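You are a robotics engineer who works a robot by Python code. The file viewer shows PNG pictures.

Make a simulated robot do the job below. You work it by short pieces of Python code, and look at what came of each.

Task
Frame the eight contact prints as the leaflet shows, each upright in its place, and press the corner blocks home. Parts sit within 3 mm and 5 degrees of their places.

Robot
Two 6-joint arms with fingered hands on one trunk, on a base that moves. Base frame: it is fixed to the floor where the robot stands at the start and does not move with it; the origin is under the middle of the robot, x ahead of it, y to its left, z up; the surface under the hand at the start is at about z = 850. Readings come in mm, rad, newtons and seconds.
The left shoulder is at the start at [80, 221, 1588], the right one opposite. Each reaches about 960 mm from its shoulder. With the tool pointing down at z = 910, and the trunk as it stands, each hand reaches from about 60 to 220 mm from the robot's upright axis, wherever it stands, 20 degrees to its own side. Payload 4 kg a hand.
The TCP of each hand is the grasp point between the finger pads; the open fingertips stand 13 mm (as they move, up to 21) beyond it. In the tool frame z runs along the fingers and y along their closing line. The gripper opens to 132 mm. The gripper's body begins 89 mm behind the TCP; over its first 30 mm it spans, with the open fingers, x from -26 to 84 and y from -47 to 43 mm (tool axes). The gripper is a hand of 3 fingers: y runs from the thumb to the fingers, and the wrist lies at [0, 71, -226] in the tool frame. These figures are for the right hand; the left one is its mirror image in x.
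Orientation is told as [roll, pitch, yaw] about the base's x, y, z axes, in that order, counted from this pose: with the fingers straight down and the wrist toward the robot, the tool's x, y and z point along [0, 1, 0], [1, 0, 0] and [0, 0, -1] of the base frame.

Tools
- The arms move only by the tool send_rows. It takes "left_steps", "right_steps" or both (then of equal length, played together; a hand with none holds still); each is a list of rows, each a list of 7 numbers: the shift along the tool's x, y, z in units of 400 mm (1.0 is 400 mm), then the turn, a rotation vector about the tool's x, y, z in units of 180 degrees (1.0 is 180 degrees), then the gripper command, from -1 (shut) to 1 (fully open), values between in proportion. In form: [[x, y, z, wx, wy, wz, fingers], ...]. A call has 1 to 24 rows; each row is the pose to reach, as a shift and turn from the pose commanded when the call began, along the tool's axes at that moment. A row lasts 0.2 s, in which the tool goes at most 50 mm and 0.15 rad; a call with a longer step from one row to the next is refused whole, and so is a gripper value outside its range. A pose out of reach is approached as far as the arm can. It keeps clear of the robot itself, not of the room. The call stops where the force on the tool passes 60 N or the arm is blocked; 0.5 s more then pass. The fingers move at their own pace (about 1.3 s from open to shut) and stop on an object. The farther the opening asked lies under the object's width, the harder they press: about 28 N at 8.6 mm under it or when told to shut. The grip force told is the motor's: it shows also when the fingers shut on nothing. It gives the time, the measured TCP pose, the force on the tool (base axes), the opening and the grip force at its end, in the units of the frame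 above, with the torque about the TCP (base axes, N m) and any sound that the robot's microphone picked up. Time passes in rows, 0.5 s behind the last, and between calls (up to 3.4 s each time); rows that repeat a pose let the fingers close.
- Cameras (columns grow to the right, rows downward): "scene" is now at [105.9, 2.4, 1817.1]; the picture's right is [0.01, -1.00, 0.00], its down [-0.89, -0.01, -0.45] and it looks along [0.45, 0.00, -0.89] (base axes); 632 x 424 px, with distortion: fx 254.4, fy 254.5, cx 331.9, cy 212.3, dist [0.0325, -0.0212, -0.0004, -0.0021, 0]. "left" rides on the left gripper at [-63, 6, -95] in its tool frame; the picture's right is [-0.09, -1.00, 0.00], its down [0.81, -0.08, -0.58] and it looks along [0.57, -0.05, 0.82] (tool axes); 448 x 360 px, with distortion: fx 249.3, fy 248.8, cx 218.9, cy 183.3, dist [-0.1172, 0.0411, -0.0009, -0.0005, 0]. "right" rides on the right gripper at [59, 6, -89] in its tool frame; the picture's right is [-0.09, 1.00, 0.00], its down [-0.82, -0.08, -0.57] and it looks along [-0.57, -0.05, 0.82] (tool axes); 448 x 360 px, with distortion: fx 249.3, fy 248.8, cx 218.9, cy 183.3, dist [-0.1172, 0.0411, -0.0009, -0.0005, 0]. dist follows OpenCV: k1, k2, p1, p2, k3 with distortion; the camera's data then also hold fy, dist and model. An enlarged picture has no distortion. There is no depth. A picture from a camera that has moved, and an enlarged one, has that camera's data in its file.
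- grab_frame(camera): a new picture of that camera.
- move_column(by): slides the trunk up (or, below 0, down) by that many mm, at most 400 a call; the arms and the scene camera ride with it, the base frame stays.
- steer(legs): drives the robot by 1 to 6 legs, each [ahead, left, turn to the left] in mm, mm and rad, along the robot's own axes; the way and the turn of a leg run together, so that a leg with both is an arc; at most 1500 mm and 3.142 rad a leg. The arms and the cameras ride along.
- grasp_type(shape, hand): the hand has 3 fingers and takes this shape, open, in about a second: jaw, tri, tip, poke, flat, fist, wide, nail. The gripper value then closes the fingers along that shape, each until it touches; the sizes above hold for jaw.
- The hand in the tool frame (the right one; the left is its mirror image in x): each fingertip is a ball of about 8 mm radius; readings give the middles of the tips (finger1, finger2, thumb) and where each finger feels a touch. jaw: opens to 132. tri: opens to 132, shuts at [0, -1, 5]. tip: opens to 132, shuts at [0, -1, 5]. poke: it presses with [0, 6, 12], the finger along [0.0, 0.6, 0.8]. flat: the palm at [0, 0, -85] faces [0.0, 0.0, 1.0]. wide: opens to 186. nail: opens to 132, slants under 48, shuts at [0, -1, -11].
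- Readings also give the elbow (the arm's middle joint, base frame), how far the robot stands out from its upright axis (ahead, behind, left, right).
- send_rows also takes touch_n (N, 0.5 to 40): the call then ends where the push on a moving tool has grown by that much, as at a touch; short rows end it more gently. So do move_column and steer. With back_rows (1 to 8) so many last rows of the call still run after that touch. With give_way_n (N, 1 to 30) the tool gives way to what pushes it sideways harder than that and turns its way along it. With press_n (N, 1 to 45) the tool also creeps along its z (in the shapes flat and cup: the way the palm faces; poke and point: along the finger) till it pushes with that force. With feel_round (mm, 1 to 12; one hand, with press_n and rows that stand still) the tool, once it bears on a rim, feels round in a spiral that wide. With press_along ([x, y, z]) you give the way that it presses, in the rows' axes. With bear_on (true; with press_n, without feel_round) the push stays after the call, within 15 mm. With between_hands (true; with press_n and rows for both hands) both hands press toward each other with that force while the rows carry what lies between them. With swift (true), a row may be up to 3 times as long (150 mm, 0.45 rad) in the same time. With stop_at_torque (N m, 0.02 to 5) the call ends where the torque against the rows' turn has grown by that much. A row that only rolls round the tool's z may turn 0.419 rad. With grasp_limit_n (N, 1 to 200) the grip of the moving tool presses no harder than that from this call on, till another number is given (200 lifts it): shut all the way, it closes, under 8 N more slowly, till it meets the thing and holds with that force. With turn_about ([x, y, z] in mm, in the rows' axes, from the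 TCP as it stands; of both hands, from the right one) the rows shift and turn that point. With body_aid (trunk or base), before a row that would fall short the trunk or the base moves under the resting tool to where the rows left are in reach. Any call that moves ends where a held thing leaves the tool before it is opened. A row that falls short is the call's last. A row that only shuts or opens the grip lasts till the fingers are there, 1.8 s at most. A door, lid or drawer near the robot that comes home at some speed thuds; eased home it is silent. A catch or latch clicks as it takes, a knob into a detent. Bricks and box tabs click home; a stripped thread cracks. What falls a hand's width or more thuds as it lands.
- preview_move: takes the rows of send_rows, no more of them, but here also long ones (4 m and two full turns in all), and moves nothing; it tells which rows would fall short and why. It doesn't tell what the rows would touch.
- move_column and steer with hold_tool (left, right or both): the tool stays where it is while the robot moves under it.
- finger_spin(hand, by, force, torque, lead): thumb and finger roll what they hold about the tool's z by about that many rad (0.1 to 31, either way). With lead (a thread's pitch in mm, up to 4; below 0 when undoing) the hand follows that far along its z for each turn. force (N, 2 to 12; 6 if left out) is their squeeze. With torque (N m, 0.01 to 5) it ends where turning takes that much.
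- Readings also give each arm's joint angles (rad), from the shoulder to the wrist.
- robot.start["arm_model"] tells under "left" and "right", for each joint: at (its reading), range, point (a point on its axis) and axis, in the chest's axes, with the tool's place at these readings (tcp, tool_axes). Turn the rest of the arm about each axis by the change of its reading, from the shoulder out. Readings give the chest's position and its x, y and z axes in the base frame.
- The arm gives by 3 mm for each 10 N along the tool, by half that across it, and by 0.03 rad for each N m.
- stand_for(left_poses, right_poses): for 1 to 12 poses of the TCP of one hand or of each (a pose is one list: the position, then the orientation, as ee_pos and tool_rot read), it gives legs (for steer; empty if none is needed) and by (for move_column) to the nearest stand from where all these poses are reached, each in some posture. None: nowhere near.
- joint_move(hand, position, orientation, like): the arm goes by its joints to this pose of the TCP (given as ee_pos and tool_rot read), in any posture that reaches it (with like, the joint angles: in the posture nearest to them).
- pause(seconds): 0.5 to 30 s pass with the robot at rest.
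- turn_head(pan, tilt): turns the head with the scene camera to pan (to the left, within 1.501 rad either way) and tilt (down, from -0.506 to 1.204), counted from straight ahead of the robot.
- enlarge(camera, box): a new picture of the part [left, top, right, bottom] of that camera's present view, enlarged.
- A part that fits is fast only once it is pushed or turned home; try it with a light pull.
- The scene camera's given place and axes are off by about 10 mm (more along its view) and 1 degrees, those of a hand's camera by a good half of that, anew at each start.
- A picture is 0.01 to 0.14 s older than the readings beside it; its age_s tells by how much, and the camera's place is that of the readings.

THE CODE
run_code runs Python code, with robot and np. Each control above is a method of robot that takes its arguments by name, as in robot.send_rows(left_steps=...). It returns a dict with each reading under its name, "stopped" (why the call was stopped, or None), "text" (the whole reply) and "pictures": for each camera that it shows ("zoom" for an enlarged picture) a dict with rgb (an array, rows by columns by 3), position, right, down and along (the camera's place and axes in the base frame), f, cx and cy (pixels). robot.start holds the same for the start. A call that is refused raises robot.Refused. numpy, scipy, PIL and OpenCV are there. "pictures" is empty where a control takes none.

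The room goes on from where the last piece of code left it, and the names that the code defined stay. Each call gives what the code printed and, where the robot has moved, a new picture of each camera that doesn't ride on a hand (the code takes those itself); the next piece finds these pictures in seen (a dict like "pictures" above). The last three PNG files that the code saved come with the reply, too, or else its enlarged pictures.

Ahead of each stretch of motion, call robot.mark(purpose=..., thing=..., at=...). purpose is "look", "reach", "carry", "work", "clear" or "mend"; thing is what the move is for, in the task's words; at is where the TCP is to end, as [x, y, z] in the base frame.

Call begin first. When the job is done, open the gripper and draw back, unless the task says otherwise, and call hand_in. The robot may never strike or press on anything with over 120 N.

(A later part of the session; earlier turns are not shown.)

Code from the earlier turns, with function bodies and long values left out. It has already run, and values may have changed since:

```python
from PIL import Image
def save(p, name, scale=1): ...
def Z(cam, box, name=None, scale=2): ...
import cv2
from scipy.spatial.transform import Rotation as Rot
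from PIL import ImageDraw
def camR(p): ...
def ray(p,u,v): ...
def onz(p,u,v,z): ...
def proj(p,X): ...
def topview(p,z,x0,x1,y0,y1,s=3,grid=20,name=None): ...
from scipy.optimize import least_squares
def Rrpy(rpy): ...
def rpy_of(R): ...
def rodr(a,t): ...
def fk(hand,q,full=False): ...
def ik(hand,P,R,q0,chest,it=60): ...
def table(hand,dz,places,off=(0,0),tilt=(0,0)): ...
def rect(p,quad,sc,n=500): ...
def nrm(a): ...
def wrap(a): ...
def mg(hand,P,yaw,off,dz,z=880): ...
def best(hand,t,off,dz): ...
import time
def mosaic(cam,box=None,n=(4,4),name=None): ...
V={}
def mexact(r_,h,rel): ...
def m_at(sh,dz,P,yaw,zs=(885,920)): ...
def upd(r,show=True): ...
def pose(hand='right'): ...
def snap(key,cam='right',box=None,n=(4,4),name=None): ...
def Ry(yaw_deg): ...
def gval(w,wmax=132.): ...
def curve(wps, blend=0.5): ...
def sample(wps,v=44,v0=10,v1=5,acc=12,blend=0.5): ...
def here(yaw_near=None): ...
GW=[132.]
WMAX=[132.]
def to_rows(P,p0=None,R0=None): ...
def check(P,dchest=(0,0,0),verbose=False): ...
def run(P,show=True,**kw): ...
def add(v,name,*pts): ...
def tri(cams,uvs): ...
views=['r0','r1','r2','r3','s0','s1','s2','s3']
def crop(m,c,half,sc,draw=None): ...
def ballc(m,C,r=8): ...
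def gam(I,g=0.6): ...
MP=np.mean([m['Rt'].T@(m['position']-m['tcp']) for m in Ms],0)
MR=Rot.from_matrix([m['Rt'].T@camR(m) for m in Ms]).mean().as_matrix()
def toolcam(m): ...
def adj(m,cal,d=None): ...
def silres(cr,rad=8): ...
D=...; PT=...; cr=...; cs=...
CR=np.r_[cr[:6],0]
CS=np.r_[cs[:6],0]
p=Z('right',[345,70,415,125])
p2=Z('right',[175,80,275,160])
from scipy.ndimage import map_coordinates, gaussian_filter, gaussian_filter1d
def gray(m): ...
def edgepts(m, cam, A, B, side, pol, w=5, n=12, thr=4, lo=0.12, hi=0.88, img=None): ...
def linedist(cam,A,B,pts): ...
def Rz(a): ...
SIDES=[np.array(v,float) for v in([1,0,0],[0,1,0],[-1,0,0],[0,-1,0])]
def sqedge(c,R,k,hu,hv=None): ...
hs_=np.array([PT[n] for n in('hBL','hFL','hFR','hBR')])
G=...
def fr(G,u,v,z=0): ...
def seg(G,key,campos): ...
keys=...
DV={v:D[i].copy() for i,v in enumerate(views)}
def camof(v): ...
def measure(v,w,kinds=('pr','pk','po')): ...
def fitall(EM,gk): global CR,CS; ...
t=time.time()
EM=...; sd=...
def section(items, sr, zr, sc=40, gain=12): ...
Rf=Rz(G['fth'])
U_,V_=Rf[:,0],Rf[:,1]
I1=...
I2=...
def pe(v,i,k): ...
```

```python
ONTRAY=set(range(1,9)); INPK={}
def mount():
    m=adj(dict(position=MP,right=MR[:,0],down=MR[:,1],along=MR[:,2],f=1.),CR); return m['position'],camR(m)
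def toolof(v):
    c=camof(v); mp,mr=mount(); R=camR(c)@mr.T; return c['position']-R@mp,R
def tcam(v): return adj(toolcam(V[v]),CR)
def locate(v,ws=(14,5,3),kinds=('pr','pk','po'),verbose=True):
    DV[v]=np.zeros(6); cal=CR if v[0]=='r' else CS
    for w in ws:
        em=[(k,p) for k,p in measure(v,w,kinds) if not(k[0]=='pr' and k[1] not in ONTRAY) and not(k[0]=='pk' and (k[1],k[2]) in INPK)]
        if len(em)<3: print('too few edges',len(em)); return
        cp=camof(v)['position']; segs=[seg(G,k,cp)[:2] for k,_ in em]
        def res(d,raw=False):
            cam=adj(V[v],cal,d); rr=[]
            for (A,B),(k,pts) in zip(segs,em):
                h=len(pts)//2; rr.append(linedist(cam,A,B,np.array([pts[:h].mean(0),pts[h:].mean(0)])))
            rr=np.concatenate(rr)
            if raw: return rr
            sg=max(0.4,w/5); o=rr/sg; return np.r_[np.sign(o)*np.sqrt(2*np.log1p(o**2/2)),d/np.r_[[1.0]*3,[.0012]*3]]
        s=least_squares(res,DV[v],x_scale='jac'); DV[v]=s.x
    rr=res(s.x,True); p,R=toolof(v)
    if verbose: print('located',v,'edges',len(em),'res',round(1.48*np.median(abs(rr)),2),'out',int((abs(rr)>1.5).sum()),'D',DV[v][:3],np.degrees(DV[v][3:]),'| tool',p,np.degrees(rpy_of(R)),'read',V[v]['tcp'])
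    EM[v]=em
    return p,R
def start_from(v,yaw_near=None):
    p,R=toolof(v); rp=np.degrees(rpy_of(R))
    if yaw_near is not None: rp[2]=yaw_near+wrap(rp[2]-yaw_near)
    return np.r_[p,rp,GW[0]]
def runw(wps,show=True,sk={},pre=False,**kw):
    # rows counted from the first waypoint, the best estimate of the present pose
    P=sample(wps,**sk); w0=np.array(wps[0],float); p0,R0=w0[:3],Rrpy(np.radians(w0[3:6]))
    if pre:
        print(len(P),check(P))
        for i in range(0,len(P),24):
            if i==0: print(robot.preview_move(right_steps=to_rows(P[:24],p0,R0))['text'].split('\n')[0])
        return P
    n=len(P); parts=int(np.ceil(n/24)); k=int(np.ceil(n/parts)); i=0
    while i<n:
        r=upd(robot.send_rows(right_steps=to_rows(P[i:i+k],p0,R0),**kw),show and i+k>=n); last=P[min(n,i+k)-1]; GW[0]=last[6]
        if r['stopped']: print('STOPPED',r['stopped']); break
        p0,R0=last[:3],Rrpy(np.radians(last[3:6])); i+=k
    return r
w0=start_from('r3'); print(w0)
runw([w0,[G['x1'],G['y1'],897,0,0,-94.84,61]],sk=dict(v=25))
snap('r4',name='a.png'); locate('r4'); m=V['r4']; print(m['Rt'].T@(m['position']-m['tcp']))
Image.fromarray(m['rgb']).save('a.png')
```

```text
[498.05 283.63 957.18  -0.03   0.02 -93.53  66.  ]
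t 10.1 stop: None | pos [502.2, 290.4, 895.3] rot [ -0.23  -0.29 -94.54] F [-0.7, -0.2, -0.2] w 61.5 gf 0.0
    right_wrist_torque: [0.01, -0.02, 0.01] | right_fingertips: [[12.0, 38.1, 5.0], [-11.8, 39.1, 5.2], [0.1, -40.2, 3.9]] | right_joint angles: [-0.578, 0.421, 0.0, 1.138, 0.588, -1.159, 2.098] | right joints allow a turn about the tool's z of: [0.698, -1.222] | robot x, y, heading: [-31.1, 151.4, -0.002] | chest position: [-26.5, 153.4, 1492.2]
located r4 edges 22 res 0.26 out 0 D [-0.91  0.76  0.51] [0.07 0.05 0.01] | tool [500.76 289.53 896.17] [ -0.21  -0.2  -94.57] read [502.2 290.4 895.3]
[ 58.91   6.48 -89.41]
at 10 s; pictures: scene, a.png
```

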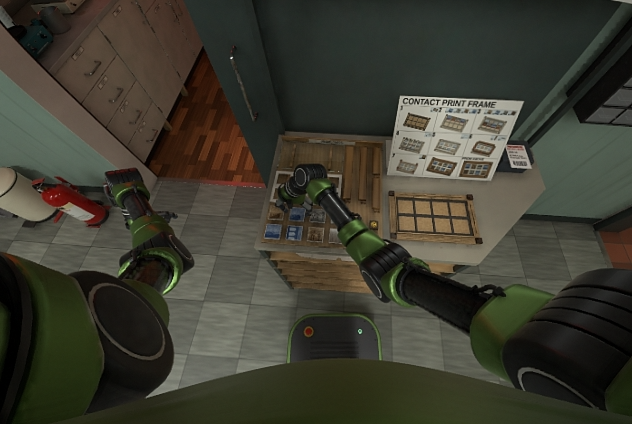

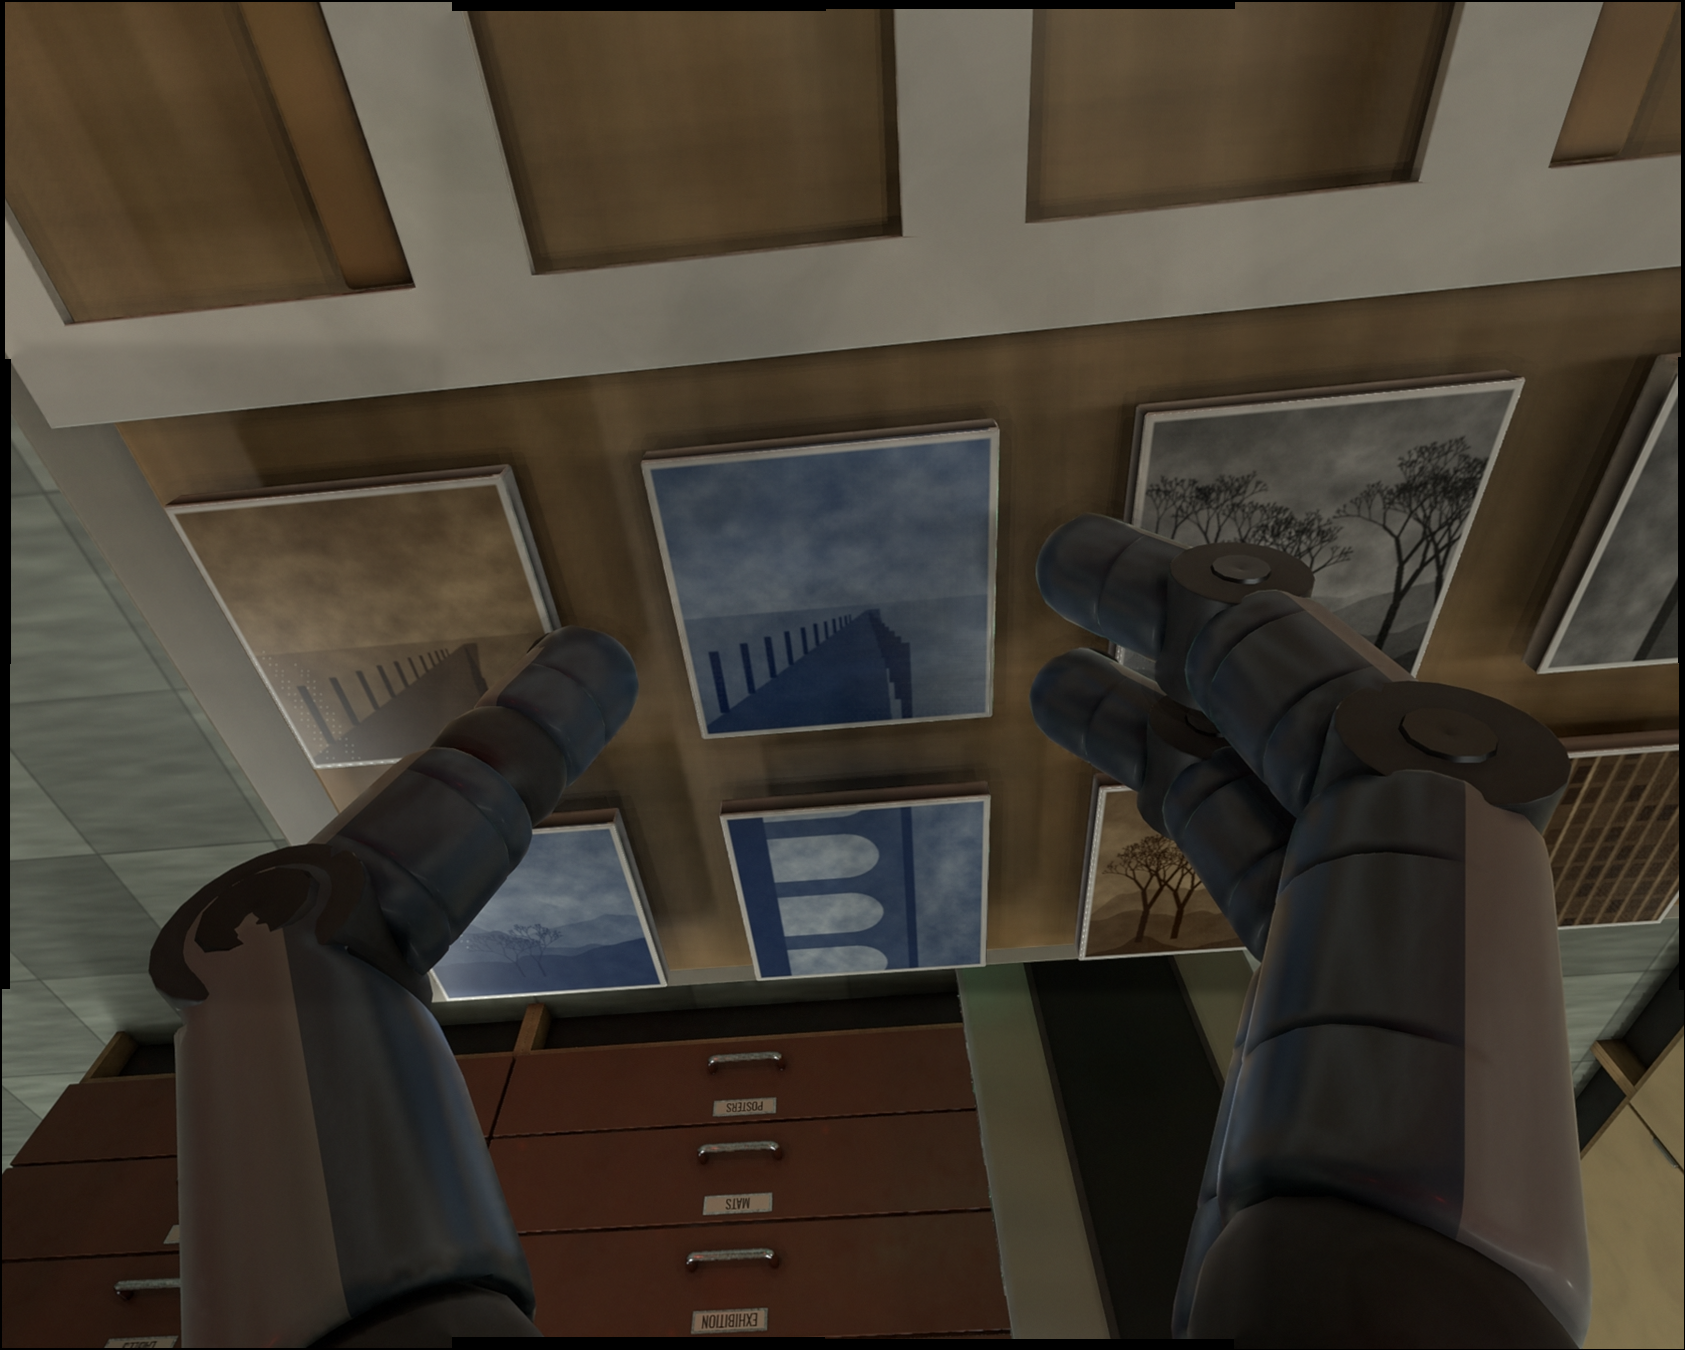

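```python
robot.mark(purpose="reach",thing="blue pier print",at=[500.4,289.9,876.6])
runw([start_from('r4'),[G['x1'],G['y1'],876.6,0,0,-94.84,61]],sk=dict(v=10,v0=6,v1=3,acc=4),touch_n=4)
snap('r5'); locate('r5')
Image.fromarray(V['r5']['rgb']).save('a.png')
```

```text
t 11.6 stop: None | pos [500.2, 291.6, 876.1] rot [  0.4    0.29 -95.23] F [0.2, 0.0, -0.3] w 61.5 gf 0.0
    right_wrist_torque: [-0.01, -0.04, 0.03] | right_fingertips: [[12.0, 38.1, 5.0], [-11.8, 39.1, 5.2], [0.1, -40.2, 3.9]] | right_joint angles: [-0.579, 0.422, 0.0, 1.077, 0.607, -1.093, 2.061] | right joints allow a turn about the tool's z of: [0.698, -1.047] | robot x, y, heading: [-31.1, 151.4, -0.002] | chest position: [-26.6, 153.4, 1492.2]
located r5 edges 20 res 0.36 out 4 D [-0.33  0.22  0.46] [-0.03  0.02  0.07] | tool [500.22 290.43 876.05] [  0.2    0.32 -95.09] read [500.2 291.6 876.1]
at 12 s; pictures: scene, a.png
```

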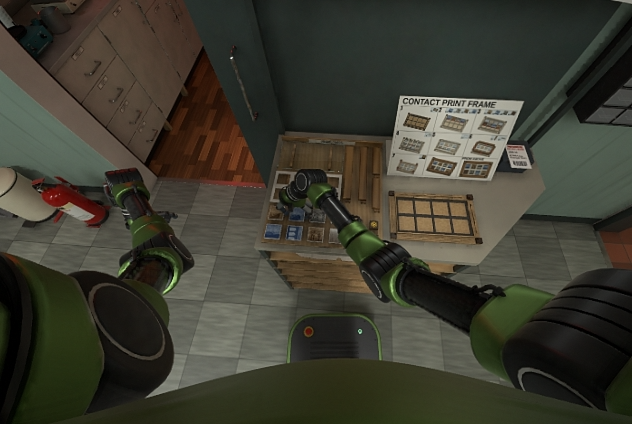

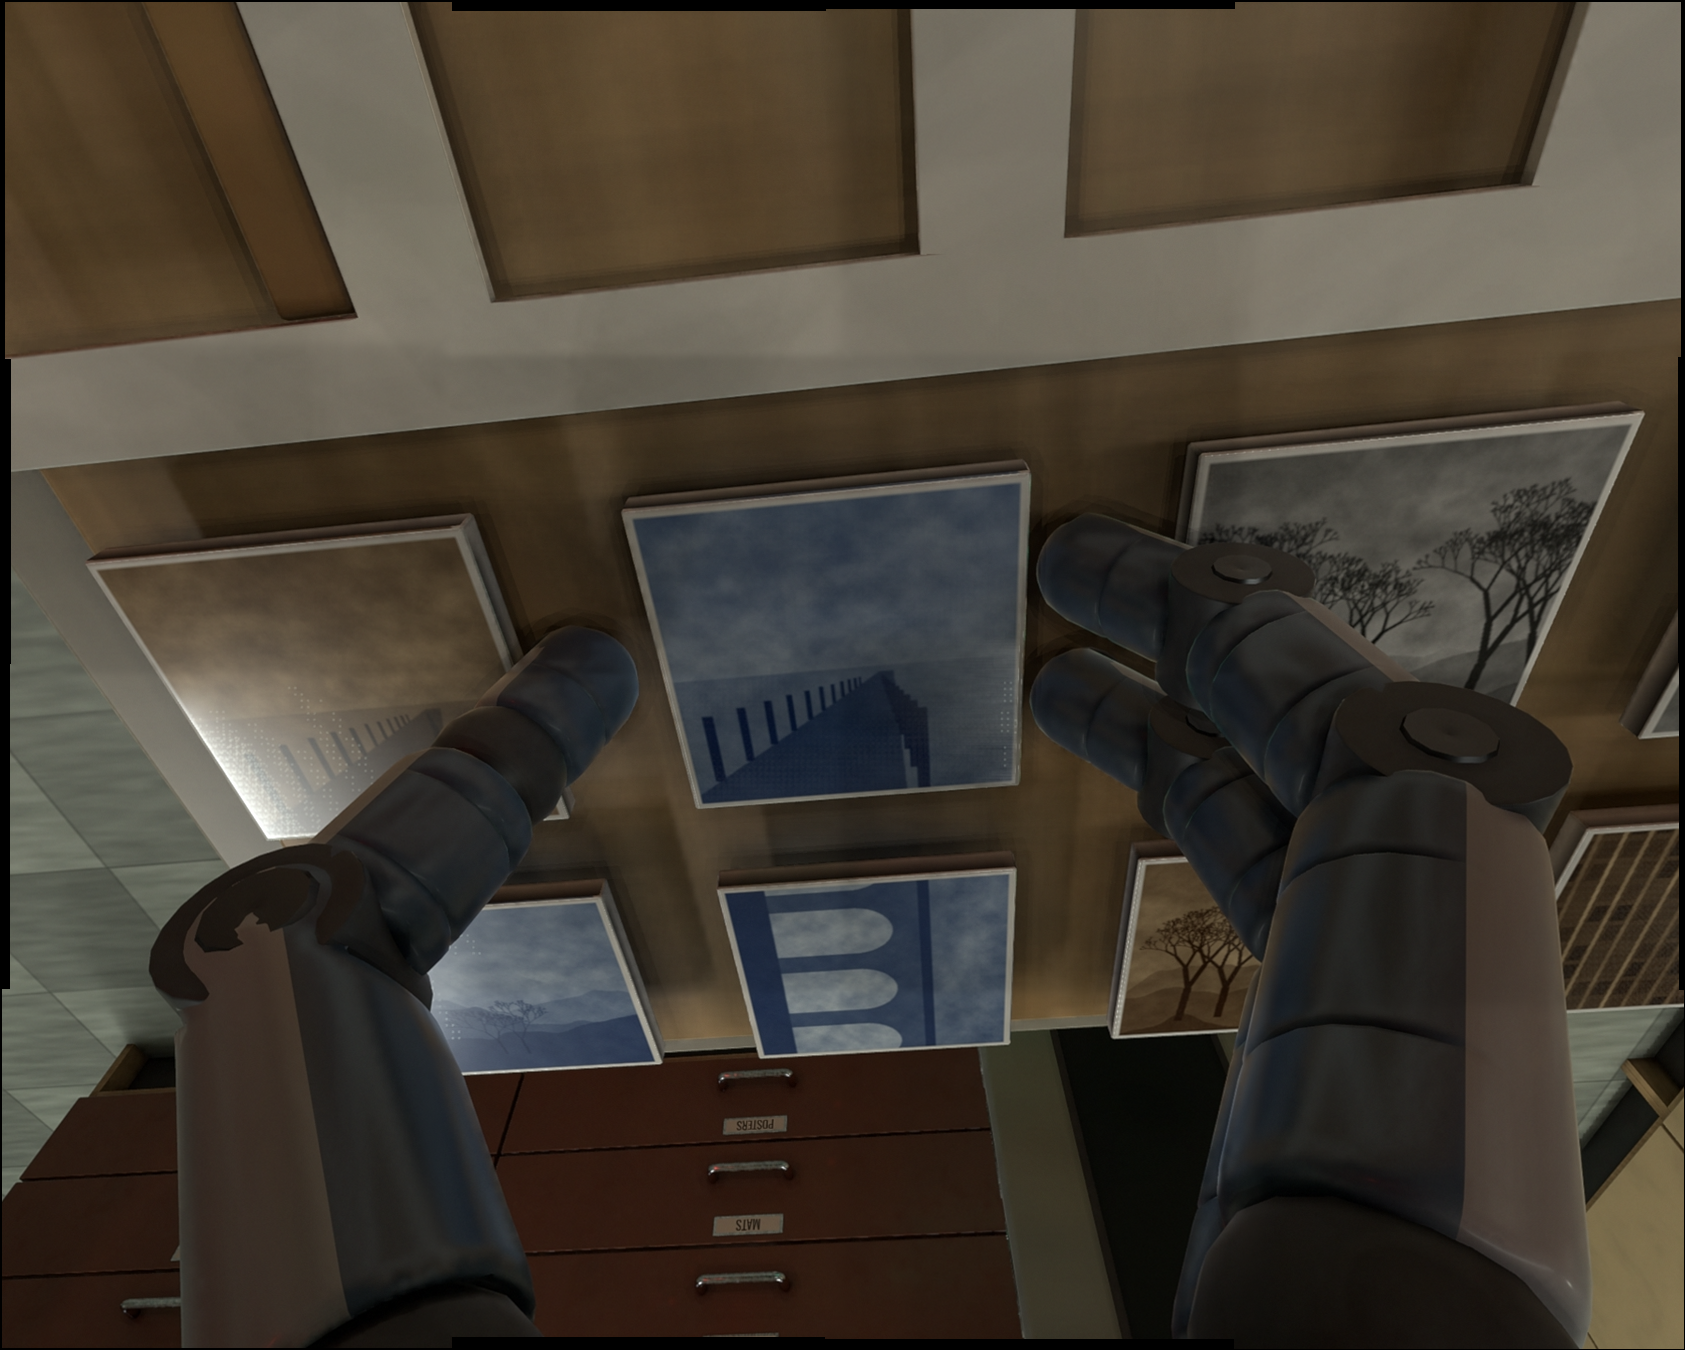

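```python
def grip(w,limit=None,show=True):
    kw={} if limit is None else dict(grasp_limit_n=limit)
    r=upd(robot.send_rows(right_steps=[[0,0,0,0,0,0,gval(w,WMAX[0])]],**kw),show); GW[0]=w; return r
grip(0,5)
snap('r6'); ONTRAY.discard(1); locate('r6')
def fitheld(v,T0=None,ws=(16,5,3),half=None,verbose=True):
    # pose of the held print in the tool frame
    cam=tcam(v); x=np.array([0,-0.8,3.3,0,0,0.]) if T0 is None else T0.copy(); h=G['pin'] if half is None else half
    for w in ws:
        def S(x,k): return sqedge(x[:3],Rot.from_rotvec(x[3:]).as_matrix(),k,h)
        em=[(k,edgepts(V[v],cam,*S(x,k),1,w=w,thr=3,n=16)) for k in range(4)]; em=[e for e in em if len(e[1])]
        def res(y): return np.r_[np.concatenate([linedist(cam,*S(y,k)[:2],p) for k,p in em])/1.0,y[3:5]/0.1,(y[2]-3.3)/10]
        s=least_squares(res,x,x_scale='jac'); x=s.x
    if verbose: print('held',x[:3],np.degrees(x[3:]),'edges',[len(p) for k,p in em],'rms',round(np.sqrt(np.mean(s.fun[:-3]**2)),2))
    return x
H=fitheld('r6')
Image.fromarray(V['r6']['rgb']).save('a.png')
```

```text
t 12.6 stop: None | pos [500.4, 291.4, 876.0] rot [  0.4    0.29 -95.23] F [0.6, 0.3, -0.7] w 52.7 gf 5.0
    right_mean force: [-0.12, -0.18, -0.12] | right_wrist_torque: [-0.02, 0.03, 0.02] | right_fingertips: [[11.3, 34.9, 5.6], [-11.7, 34.1, 5.3], [0.2, -35.3, 3.8]] | right_touch: [[11.9, 27.7, 4.4], [-10.4, 27.9, 4.8], [0.3, -27.5, 4.1]] | right_joint angles: [-0.578, 0.422, 0.0, 1.077, 0.607, -1.093, 2.061] | right joints allow a turn about the tool's z of: [0.698, -1.047] | robot x, y, heading: [-31.1, 151.4, -0.002] | chest position: [-26.5, 153.4, 1492.2]
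located r6 edges 16 res 0.5 out 0 D [-0.3   0.04  0.36] [-0.    0.05  0.03] | tool [500.32 290.15 875.88] [  0.17   0.34 -95.14] read [500.4 291.4 876. ]
held [ 0.14 -0.71  2.31] [-0.41 -0.12  0.12] edges [16, 14, 16, 14] rms 0.14
at 13 s; pictures: scene, a.png
```

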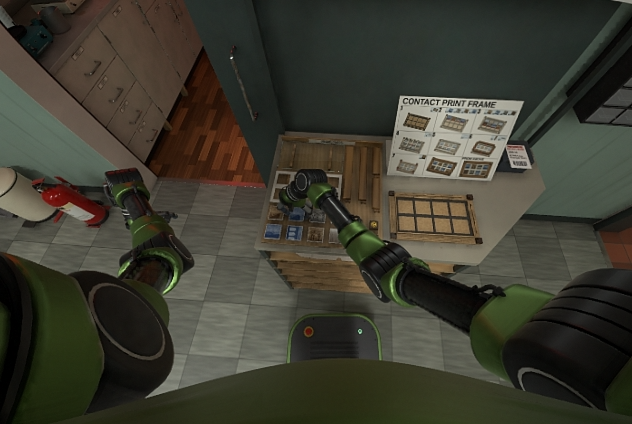

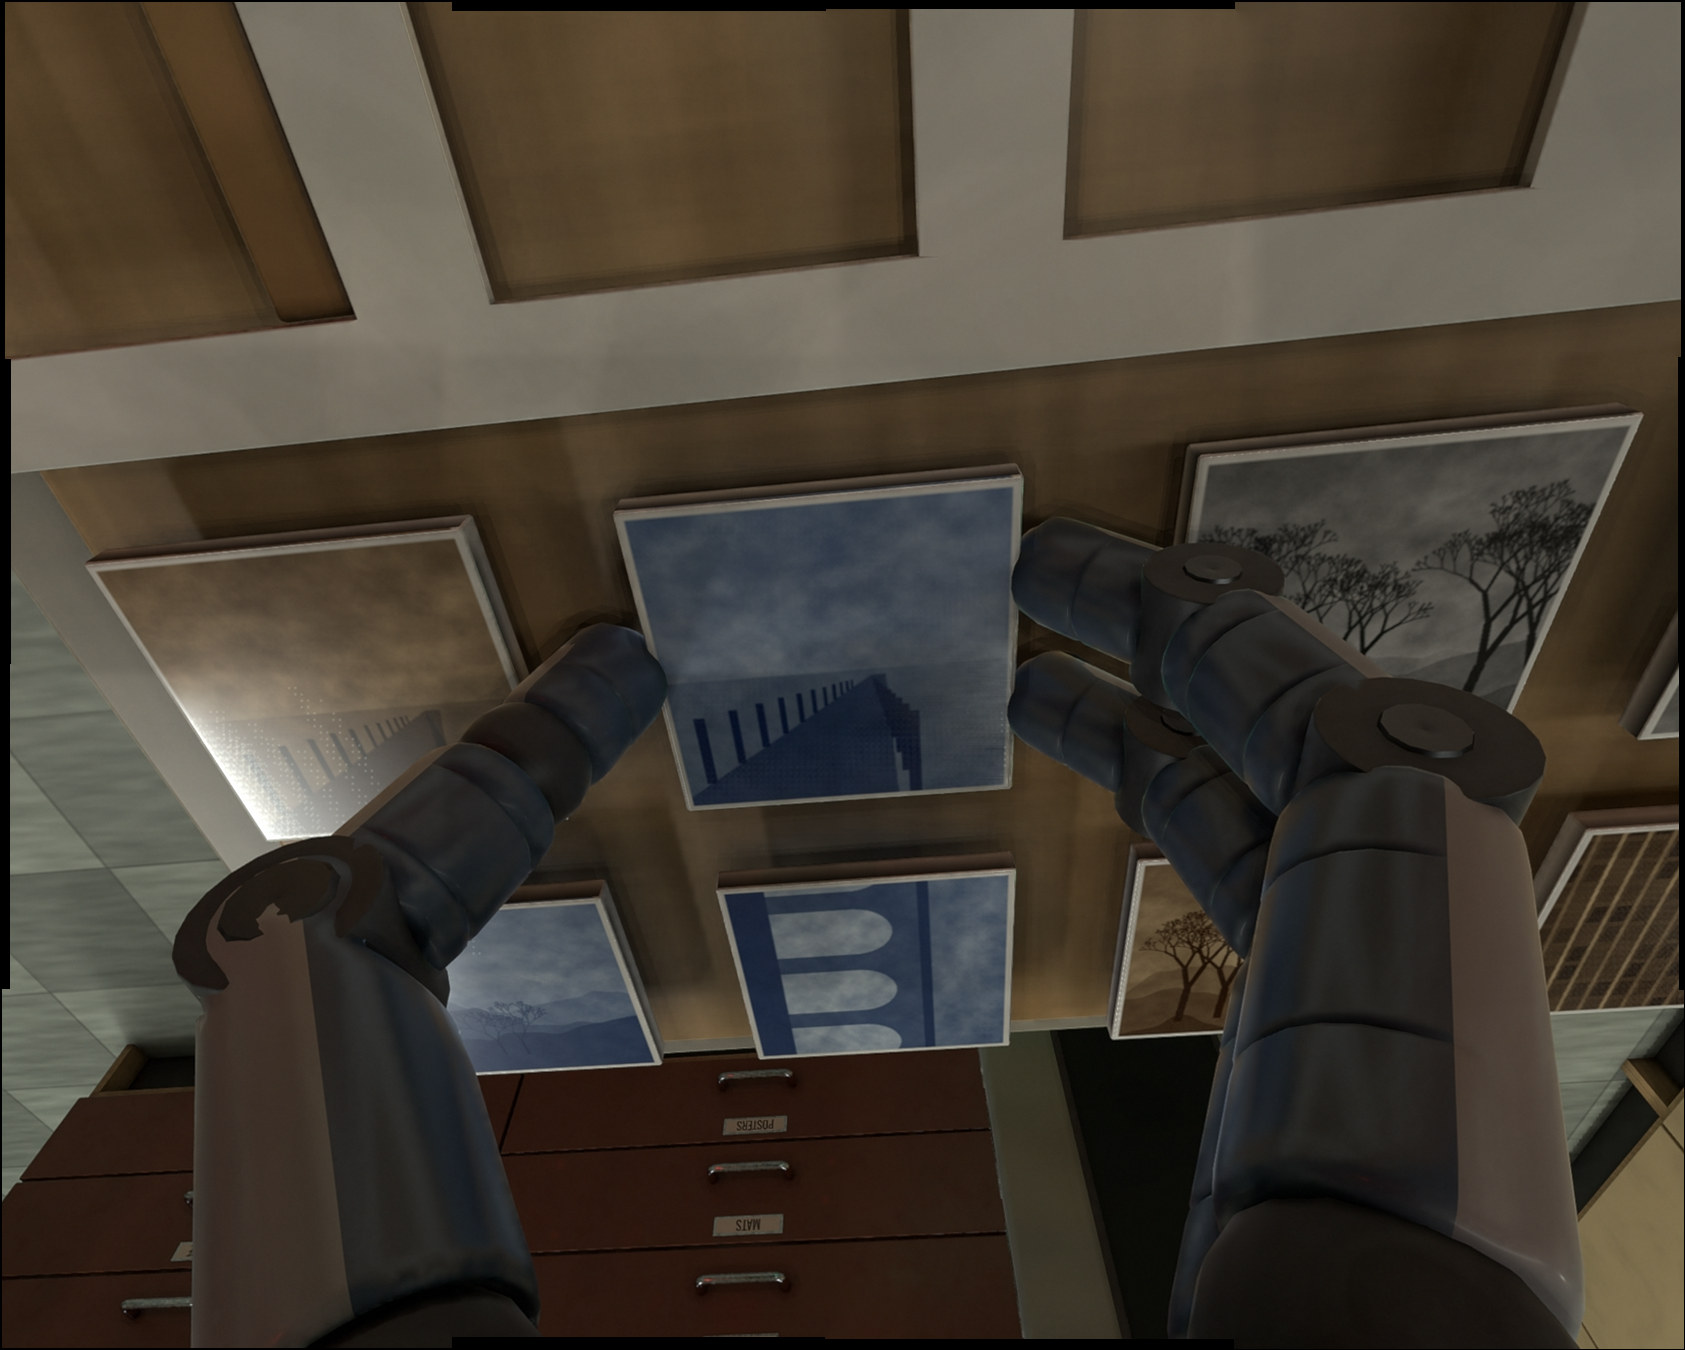

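```python
POCK={1:(.5,1.5),2:(.5,.5),3:(.5,-.5),4:(.5,-1.5),5:(-.5,1.5),6:(-.5,.5),7:(-.5,-.5),8:(-.5,-1.5)}
def pk(i): return fr(G,POCK[i][0]*G['pu'],POCK[i][1]*G['pv'])[:2]
def tcp_for(xy,yaw,H):  # TCP so that the held thing's middle is over xy
    y=yaw+np.degrees(H[5]); return np.array(xy)-(Ry(y)@H[:3])[:2],y
t_,y_=tcp_for(pk(1),-90+G['fth'],H); print(t_,y_)
robot.mark(purpose="carry",thing="blue pier print",at=[float(t_[0]),float(t_[1]),886.5])
w0=start_from('r6')
wps=[w0,[w0[0],w0[1],945,0,0,w0[5],0],[t_[0],t_[1],945,0,0,y_,0],[t_[0],t_[1],900,0,0,y_,0]]
P=runw(wps,pre=True,sk=dict(v0=6,v1=4,acc=9))
runw(wps,sk=dict(v0=6,v1=4,acc=9))
snap('r7'); locate('r7'); H=fitheld('r7',H)
Image.fromarray(V['r7']['rgb']).save('a.png')
```

```text
[ 534.04 -124.44] -93.67349887210328
17 [0.9  0.87 0.81 0.72 0.65 0.59 0.53 0.47 0.41 0.36 0.3  0.25 0.21 0.2  0.24 0.27 0.28]
every row is in reach
t 16.8 stop: None | pos [536.3, -124.4, 901.6] rot [  0.17   0.11 -93.45] F [-0.5, -0.1, 0.7] w 52.6 gf 4.8
    right_wrist_torque: [0.0, -0.03, -0.01] | right_fingertips: [[11.9, 33.4, 5.3], [-11.7, 34.1, 5.3], [0.2, -35.3, 3.8]] | right_touch: [[11.8, 27.9, 4.4], [-11.1, 28.6, 5.0], [-0.7, -27.5, 4.8]] | right_joint angles: [0.257, 0.309, 0.0, 1.318, 0.696, -1.735, 1.454] | right joints allow a turn about the tool's z of: [1.396, -0.524] | robot x, y, heading: [-31.1, 151.4, -0.002] | chest position: [-26.0, 151.2, 1491.7]
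located r7 edges 20 res 0.11 out 0 D [ 0.12 -0.11 -0.42] [ 0.09 -0.06 -0.02] | tool [ 536.06 -124.74  901.37] [  0.16   0.03 -93.58] read [ 536.3 -124.4  901.6]
held [ 0.32 -0.7   2.35] [-0.41 -0.12  0.11] edges [16, 15, 16, 14] rms 0.16
at 17 s; pictures: scene, a.png
```

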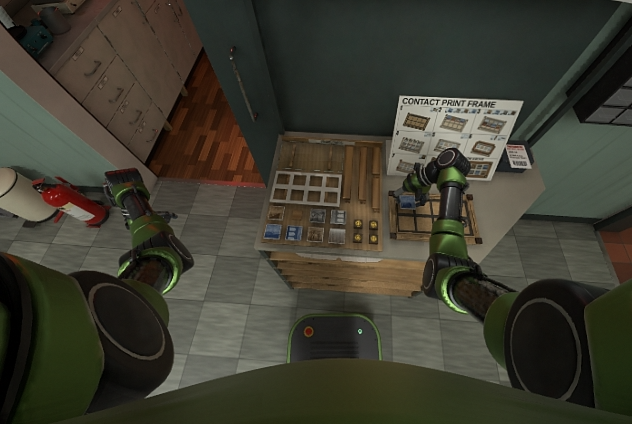

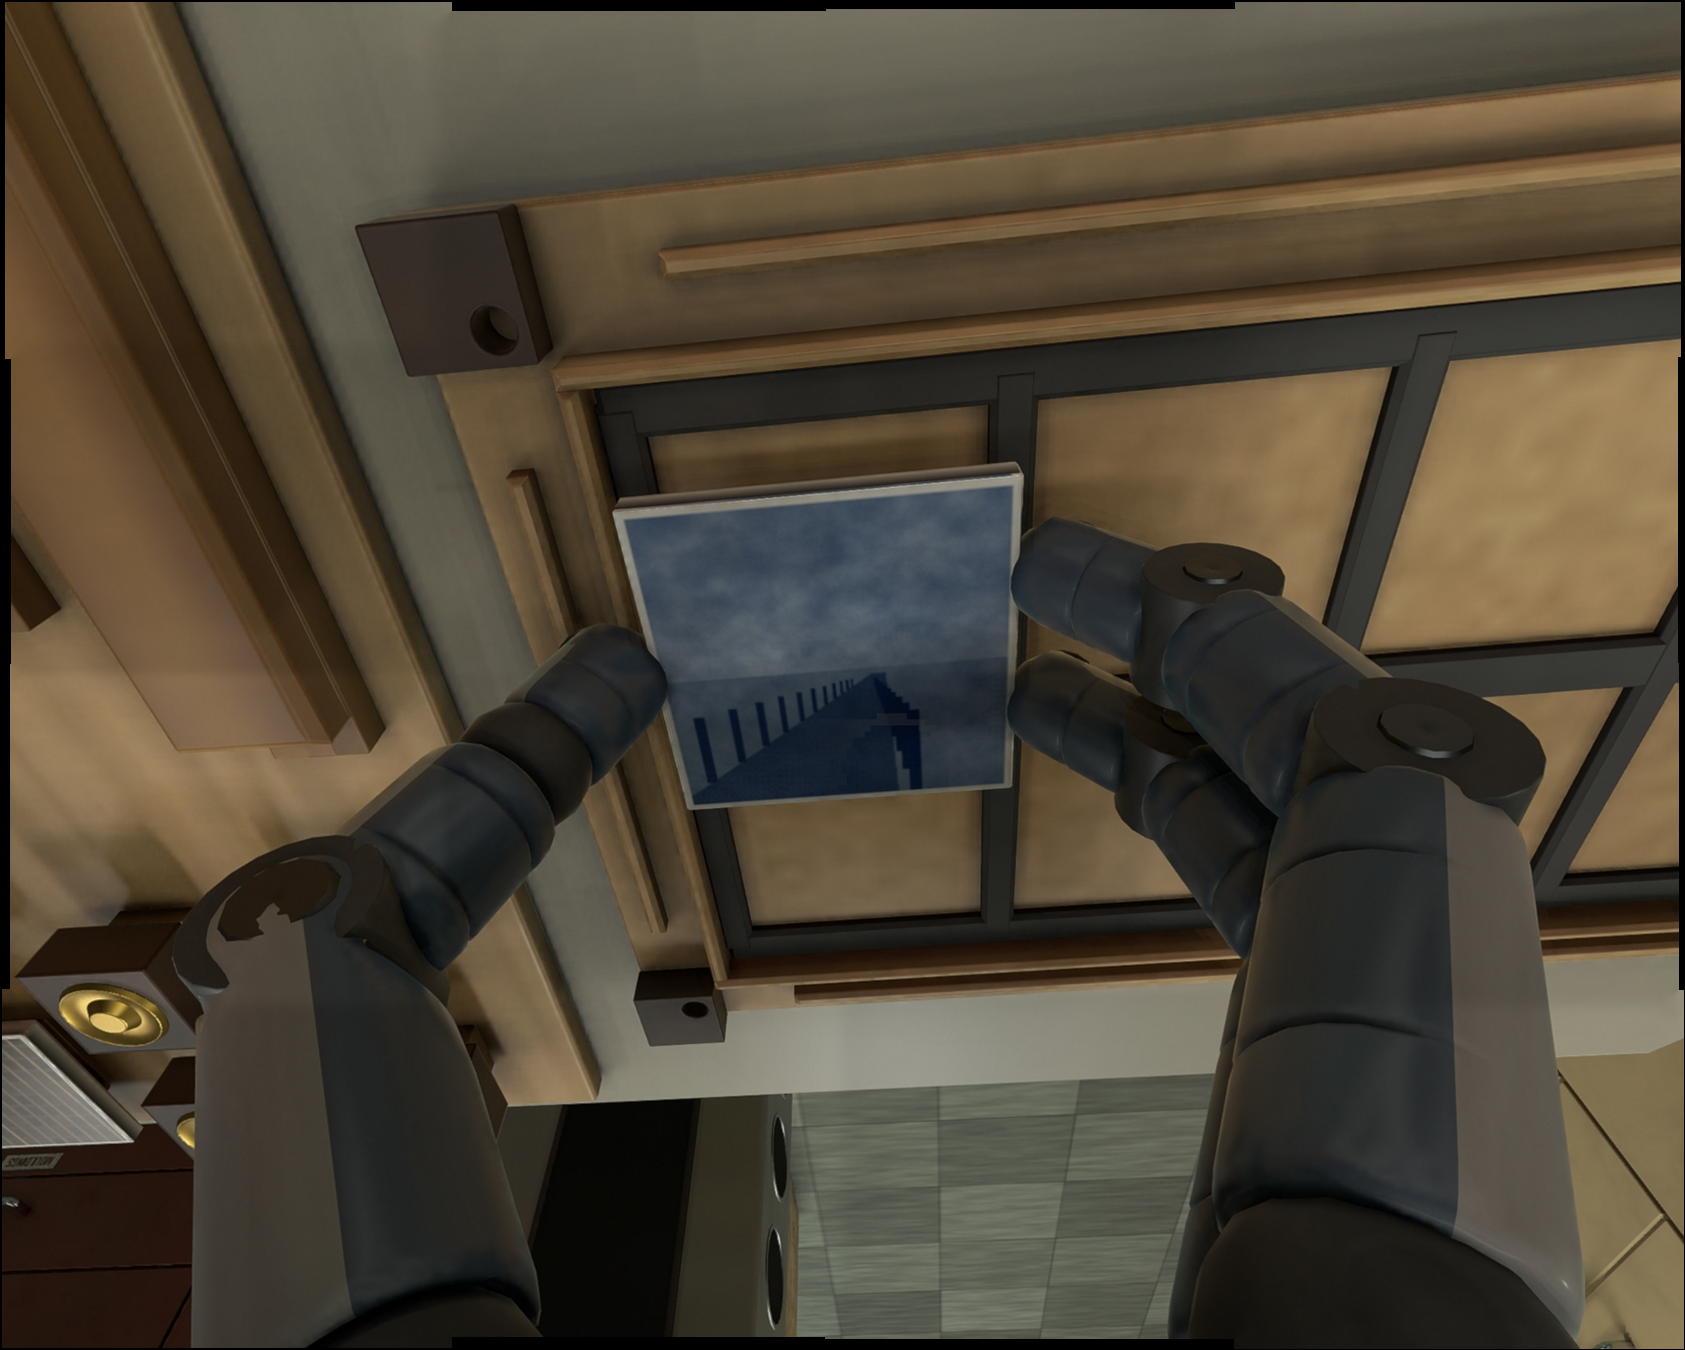

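```python
sd=fitall({k:EM[k] for k in views+['r4','r5','r7']},list(G))
print('CR',CR[:3],np.degrees(CR[3:6]),CR[6]*100,'sd',sd[:3],np.degrees(sd[3:6])); print({k:round(float(v),2) for k,v in G.items()})
def toF(X): return Rz(G['fth']).T@(np.array(X)-[G['fx'],G['fy'],0])
Image.fromarray(np.vstack([gam(crop(V['r7'],(590,340),(160,110),5),0.6),gam(crop(V['r7'],(730,970),(160,80),5),0.6)])).save('a.png')
print(toF(tri([camof('r7'),camof('r1')],[(567,378),(817,537)])))
print(toF(tri([camof('r7'),camof('r1')],[(493,329),(846,509)])),toF(tri([camof('r7'),camof('r1')],[(695,1009),(237,527)])))
H=fitheld('r7',H); print(toolof('r7')[0])
```

```text
{'r0': (56, np.float64(0.18), 0), 'r1': (76, np.float64(0.11), 0), 'r2': (60, np.float64(0.15), 0), 'r3': (56, np.float64(0.16), 0), 's0': (136, np.float64(0.21), 2), 's1': (94, np.float64(0.13), 1), 's2': (140, np.float64(0.17), 1), 's3': (138, np.float64(0.13), 1), 'r4': (44, np.float64(0.13), 0), 'r5': (40, np.float64(0.22), 4), 'r7': (40, np.float64(0.13), 0)}
CR [ -1.33  -0.59 -22.24] [ 0.12 -0.02  0.36] -0.012374478166346481 sd [0.27 0.39 0.7 ] [0.04 0.05 0.06]
{'fx': 492.66, 'fy': -220.33, 'fth': -3.82, 'zf': 863.39, 'pu': 70.02, 'pv': 66.06, 'ps': 29.0, 'hw': 1.61, 'zp': 872.27, 'U': 99.97, 'Vv': 161.04, 'post': 20.95, 'zt': 873.08, 'pin': 26.53, 'x1': 500.75, 'y1': 289.7, 'a1': -4.88, 'x2': 418.45, 'y2': 218.47, 'a2': -4.85, 'x3': 487.62, 'y3': 134.3, 'a3': -4.91, 'x4': 431.64, 'y4': 373.81, 'a4': -4.82, 'x5': 411.92, 'y5': 140.73, 'a5': -4.75, 'x6': 494.17, 'y6': 212.04, 'a6': -4.85, 'x7': 425.07, 'y7': 296.15, 'a7': -4.91, 'x8': 507.33, 'y8': 367.43, 'a8': -4.9}
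[ 76.22 136.9  871.12]
[ 84.55 145.63 872.45] [-84.83 145.6  872.23]
held [ 0.28 -0.74  2.39] [-0.39 -0.12  0.12] edges [16, 15, 16, 14] rms 0.16
[ 535.99 -124.79  901.39]
at 17 s; pictures: a.png
```

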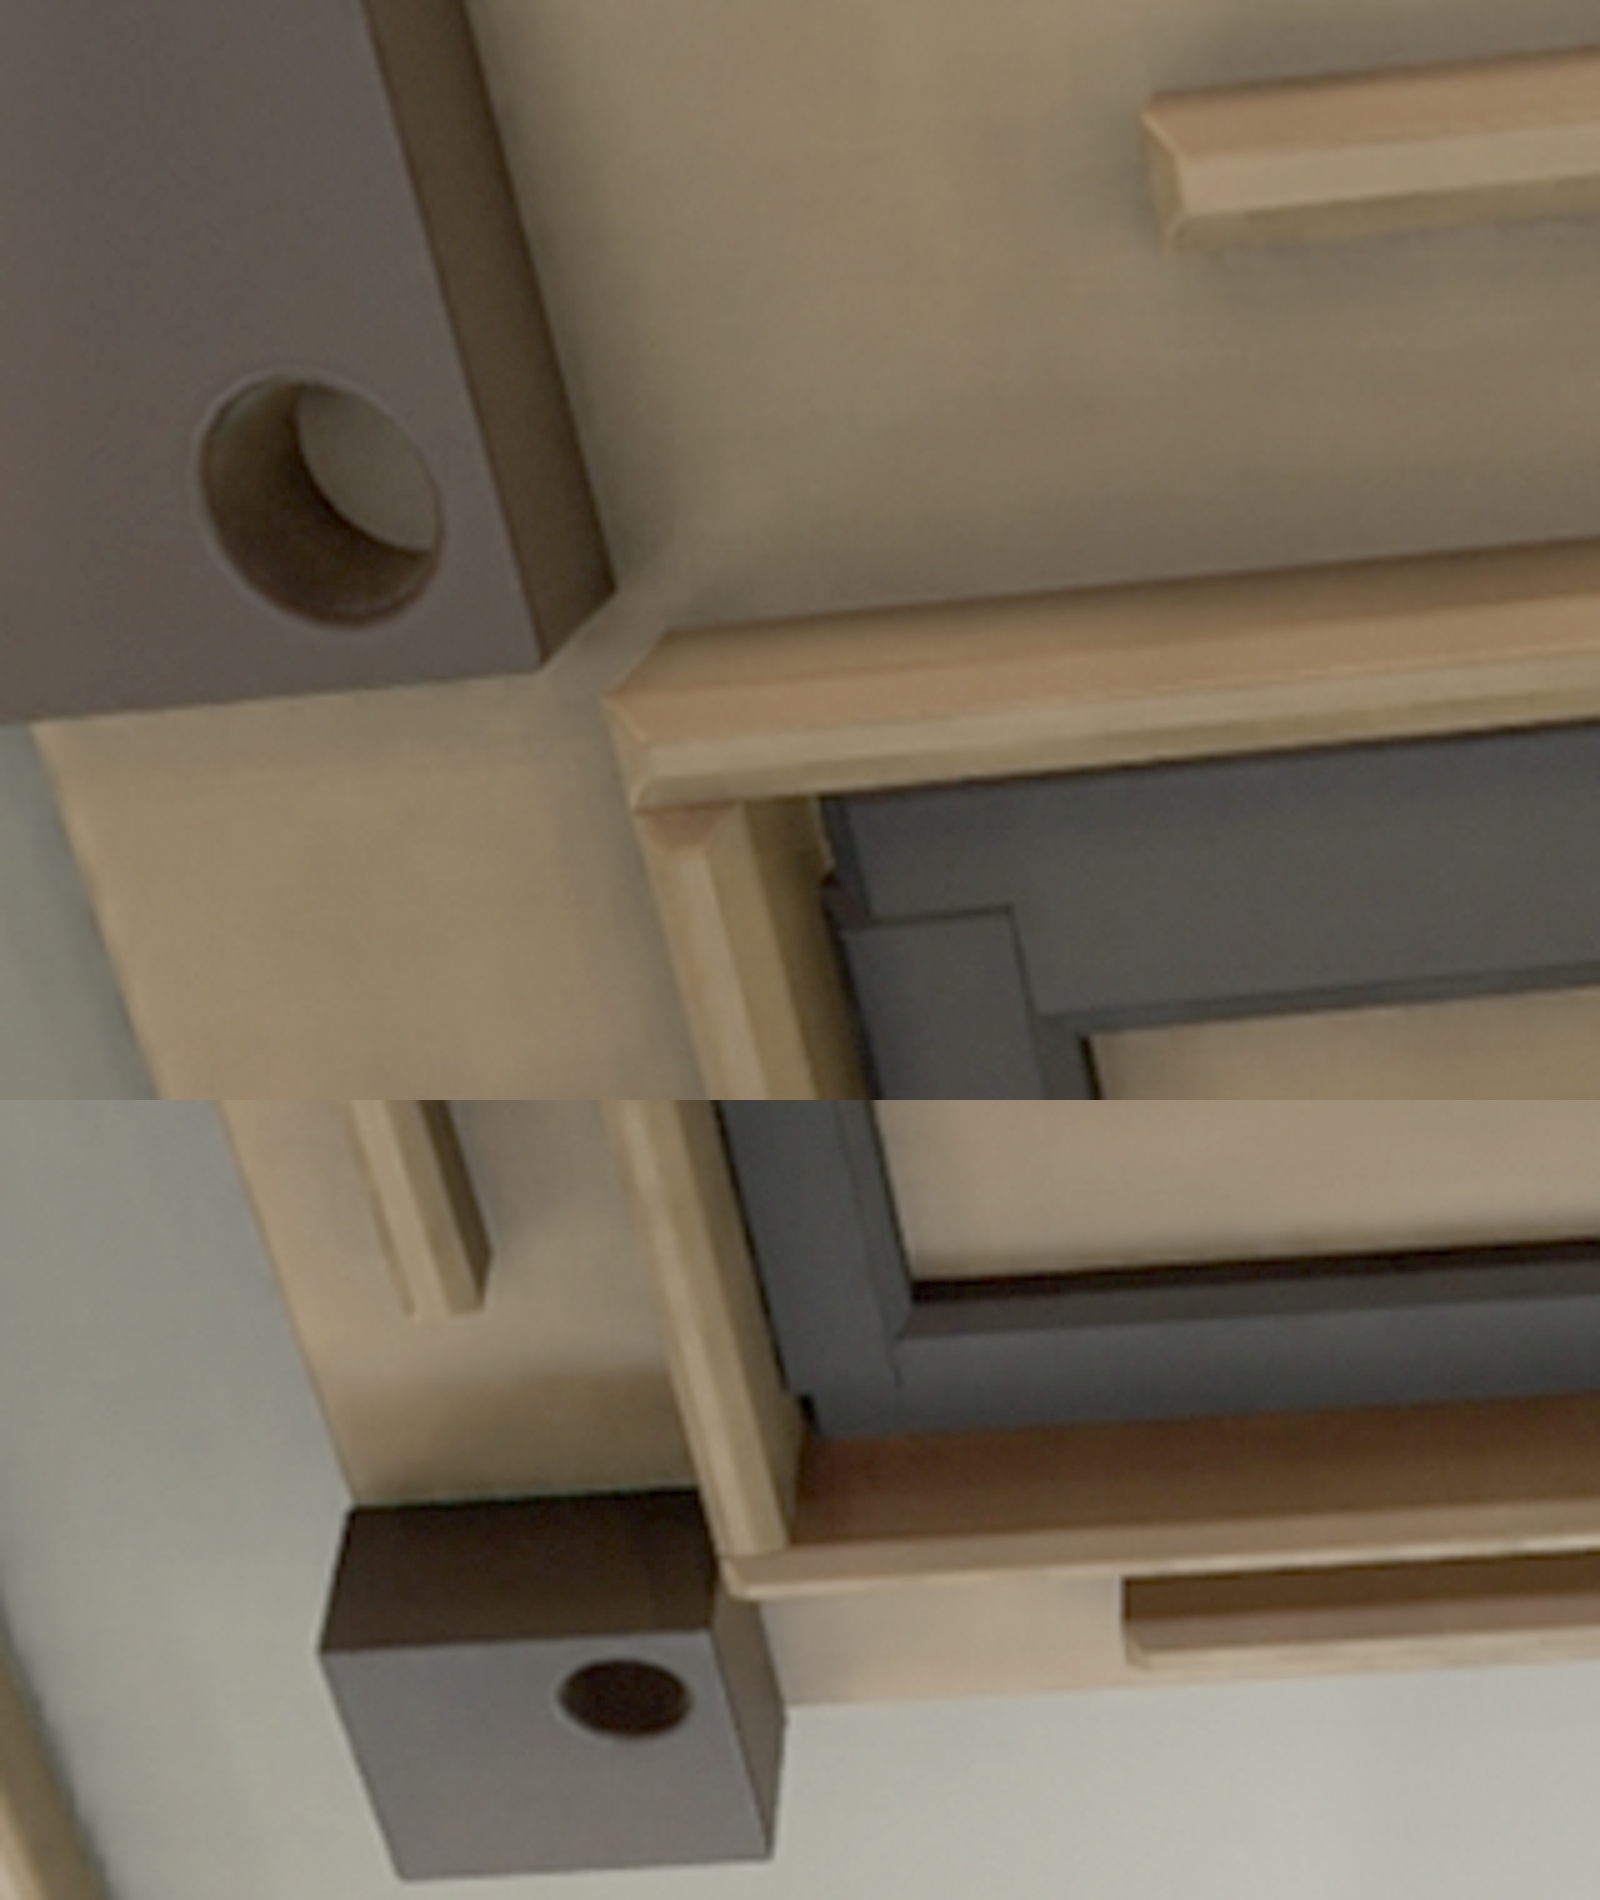

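```python
def heldpose(v,H):
    p,R=toolof(v); Rh=R@Rot.from_rotvec(H[3:]).as_matrix(); return p+R@H[:3],Rh
def report(v,H,i,yaw):
    c,Rh=heldpose(v,H); e=np.degrees(rpy_of(Rh)); print('print vs pocket',c[:2]-pk(i),'top z',round(c[2],1),'tilt',e[:2],'yaw err',round(wrap(e[2]-yaw),2)); return c[:2]-pk(i),wrap(e[2]-yaw)
t_,y_=tcp_for(pk(1),-90+G['fth'],H)
runw([start_from('r7'),[t_[0],t_[1],885,0,0,y_,0]],sk=dict(v=7,v0=5,v1=2,acc=3),touch_n=3)
snap('r8'); locate('r8'); H=fitheld('r8',H); report('r8',H,1,-90+G['fth'])
Image.fromarray(V['r8']['rgb']).save('a.png')
```

```text
t 18.0 stop: None | pos [534.7, -123.4, 885.2] rot [  0.17   0.11 -93.45] F [0.9, 0.2, -0.3] w 52.6 gf 4.9
    right_wrist_torque: [-0.01, -0.01, -0.01] | right_fingertips: [[11.9, 33.4, 5.3], [-11.7, 34.1, 5.3], [0.2, -35.3, 3.8]] | right_touch: [[11.7, 28.2, 5.3], [-11.2, 28.0, 5.7], [0.4, -27.8, 3.7]] | right_joint angles: [0.257, 0.307, 0.0, 1.278, 0.691, -1.702, 1.426] | right joints allow a turn about the tool's z of: [1.396, -0.698] | robot x, y, heading: [-31.1, 151.4, -0.002] | chest position: [-26.0, 151.2, 1491.7]
located r8 edges 18 res 0.18 out 0 D [-0.47  0.28 -0.44] [ 0.1  -0.08  0.  ] | tool [ 533.62 -124.85  885.76] [  0.13  -0.04 -93.57] read [ 534.7 -123.4  885.2]
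held [ 0.3  -0.73  2.36] [-0.42 -0.1   0.1 ] edges [16, 14, 16, 14] rms 0.1
print vs pocket [-0.22 -0.35] top z 883.4 tilt [ 0.03 -0.46] yaw err 0.14
at 18 s; pictures: scene, a.png
```

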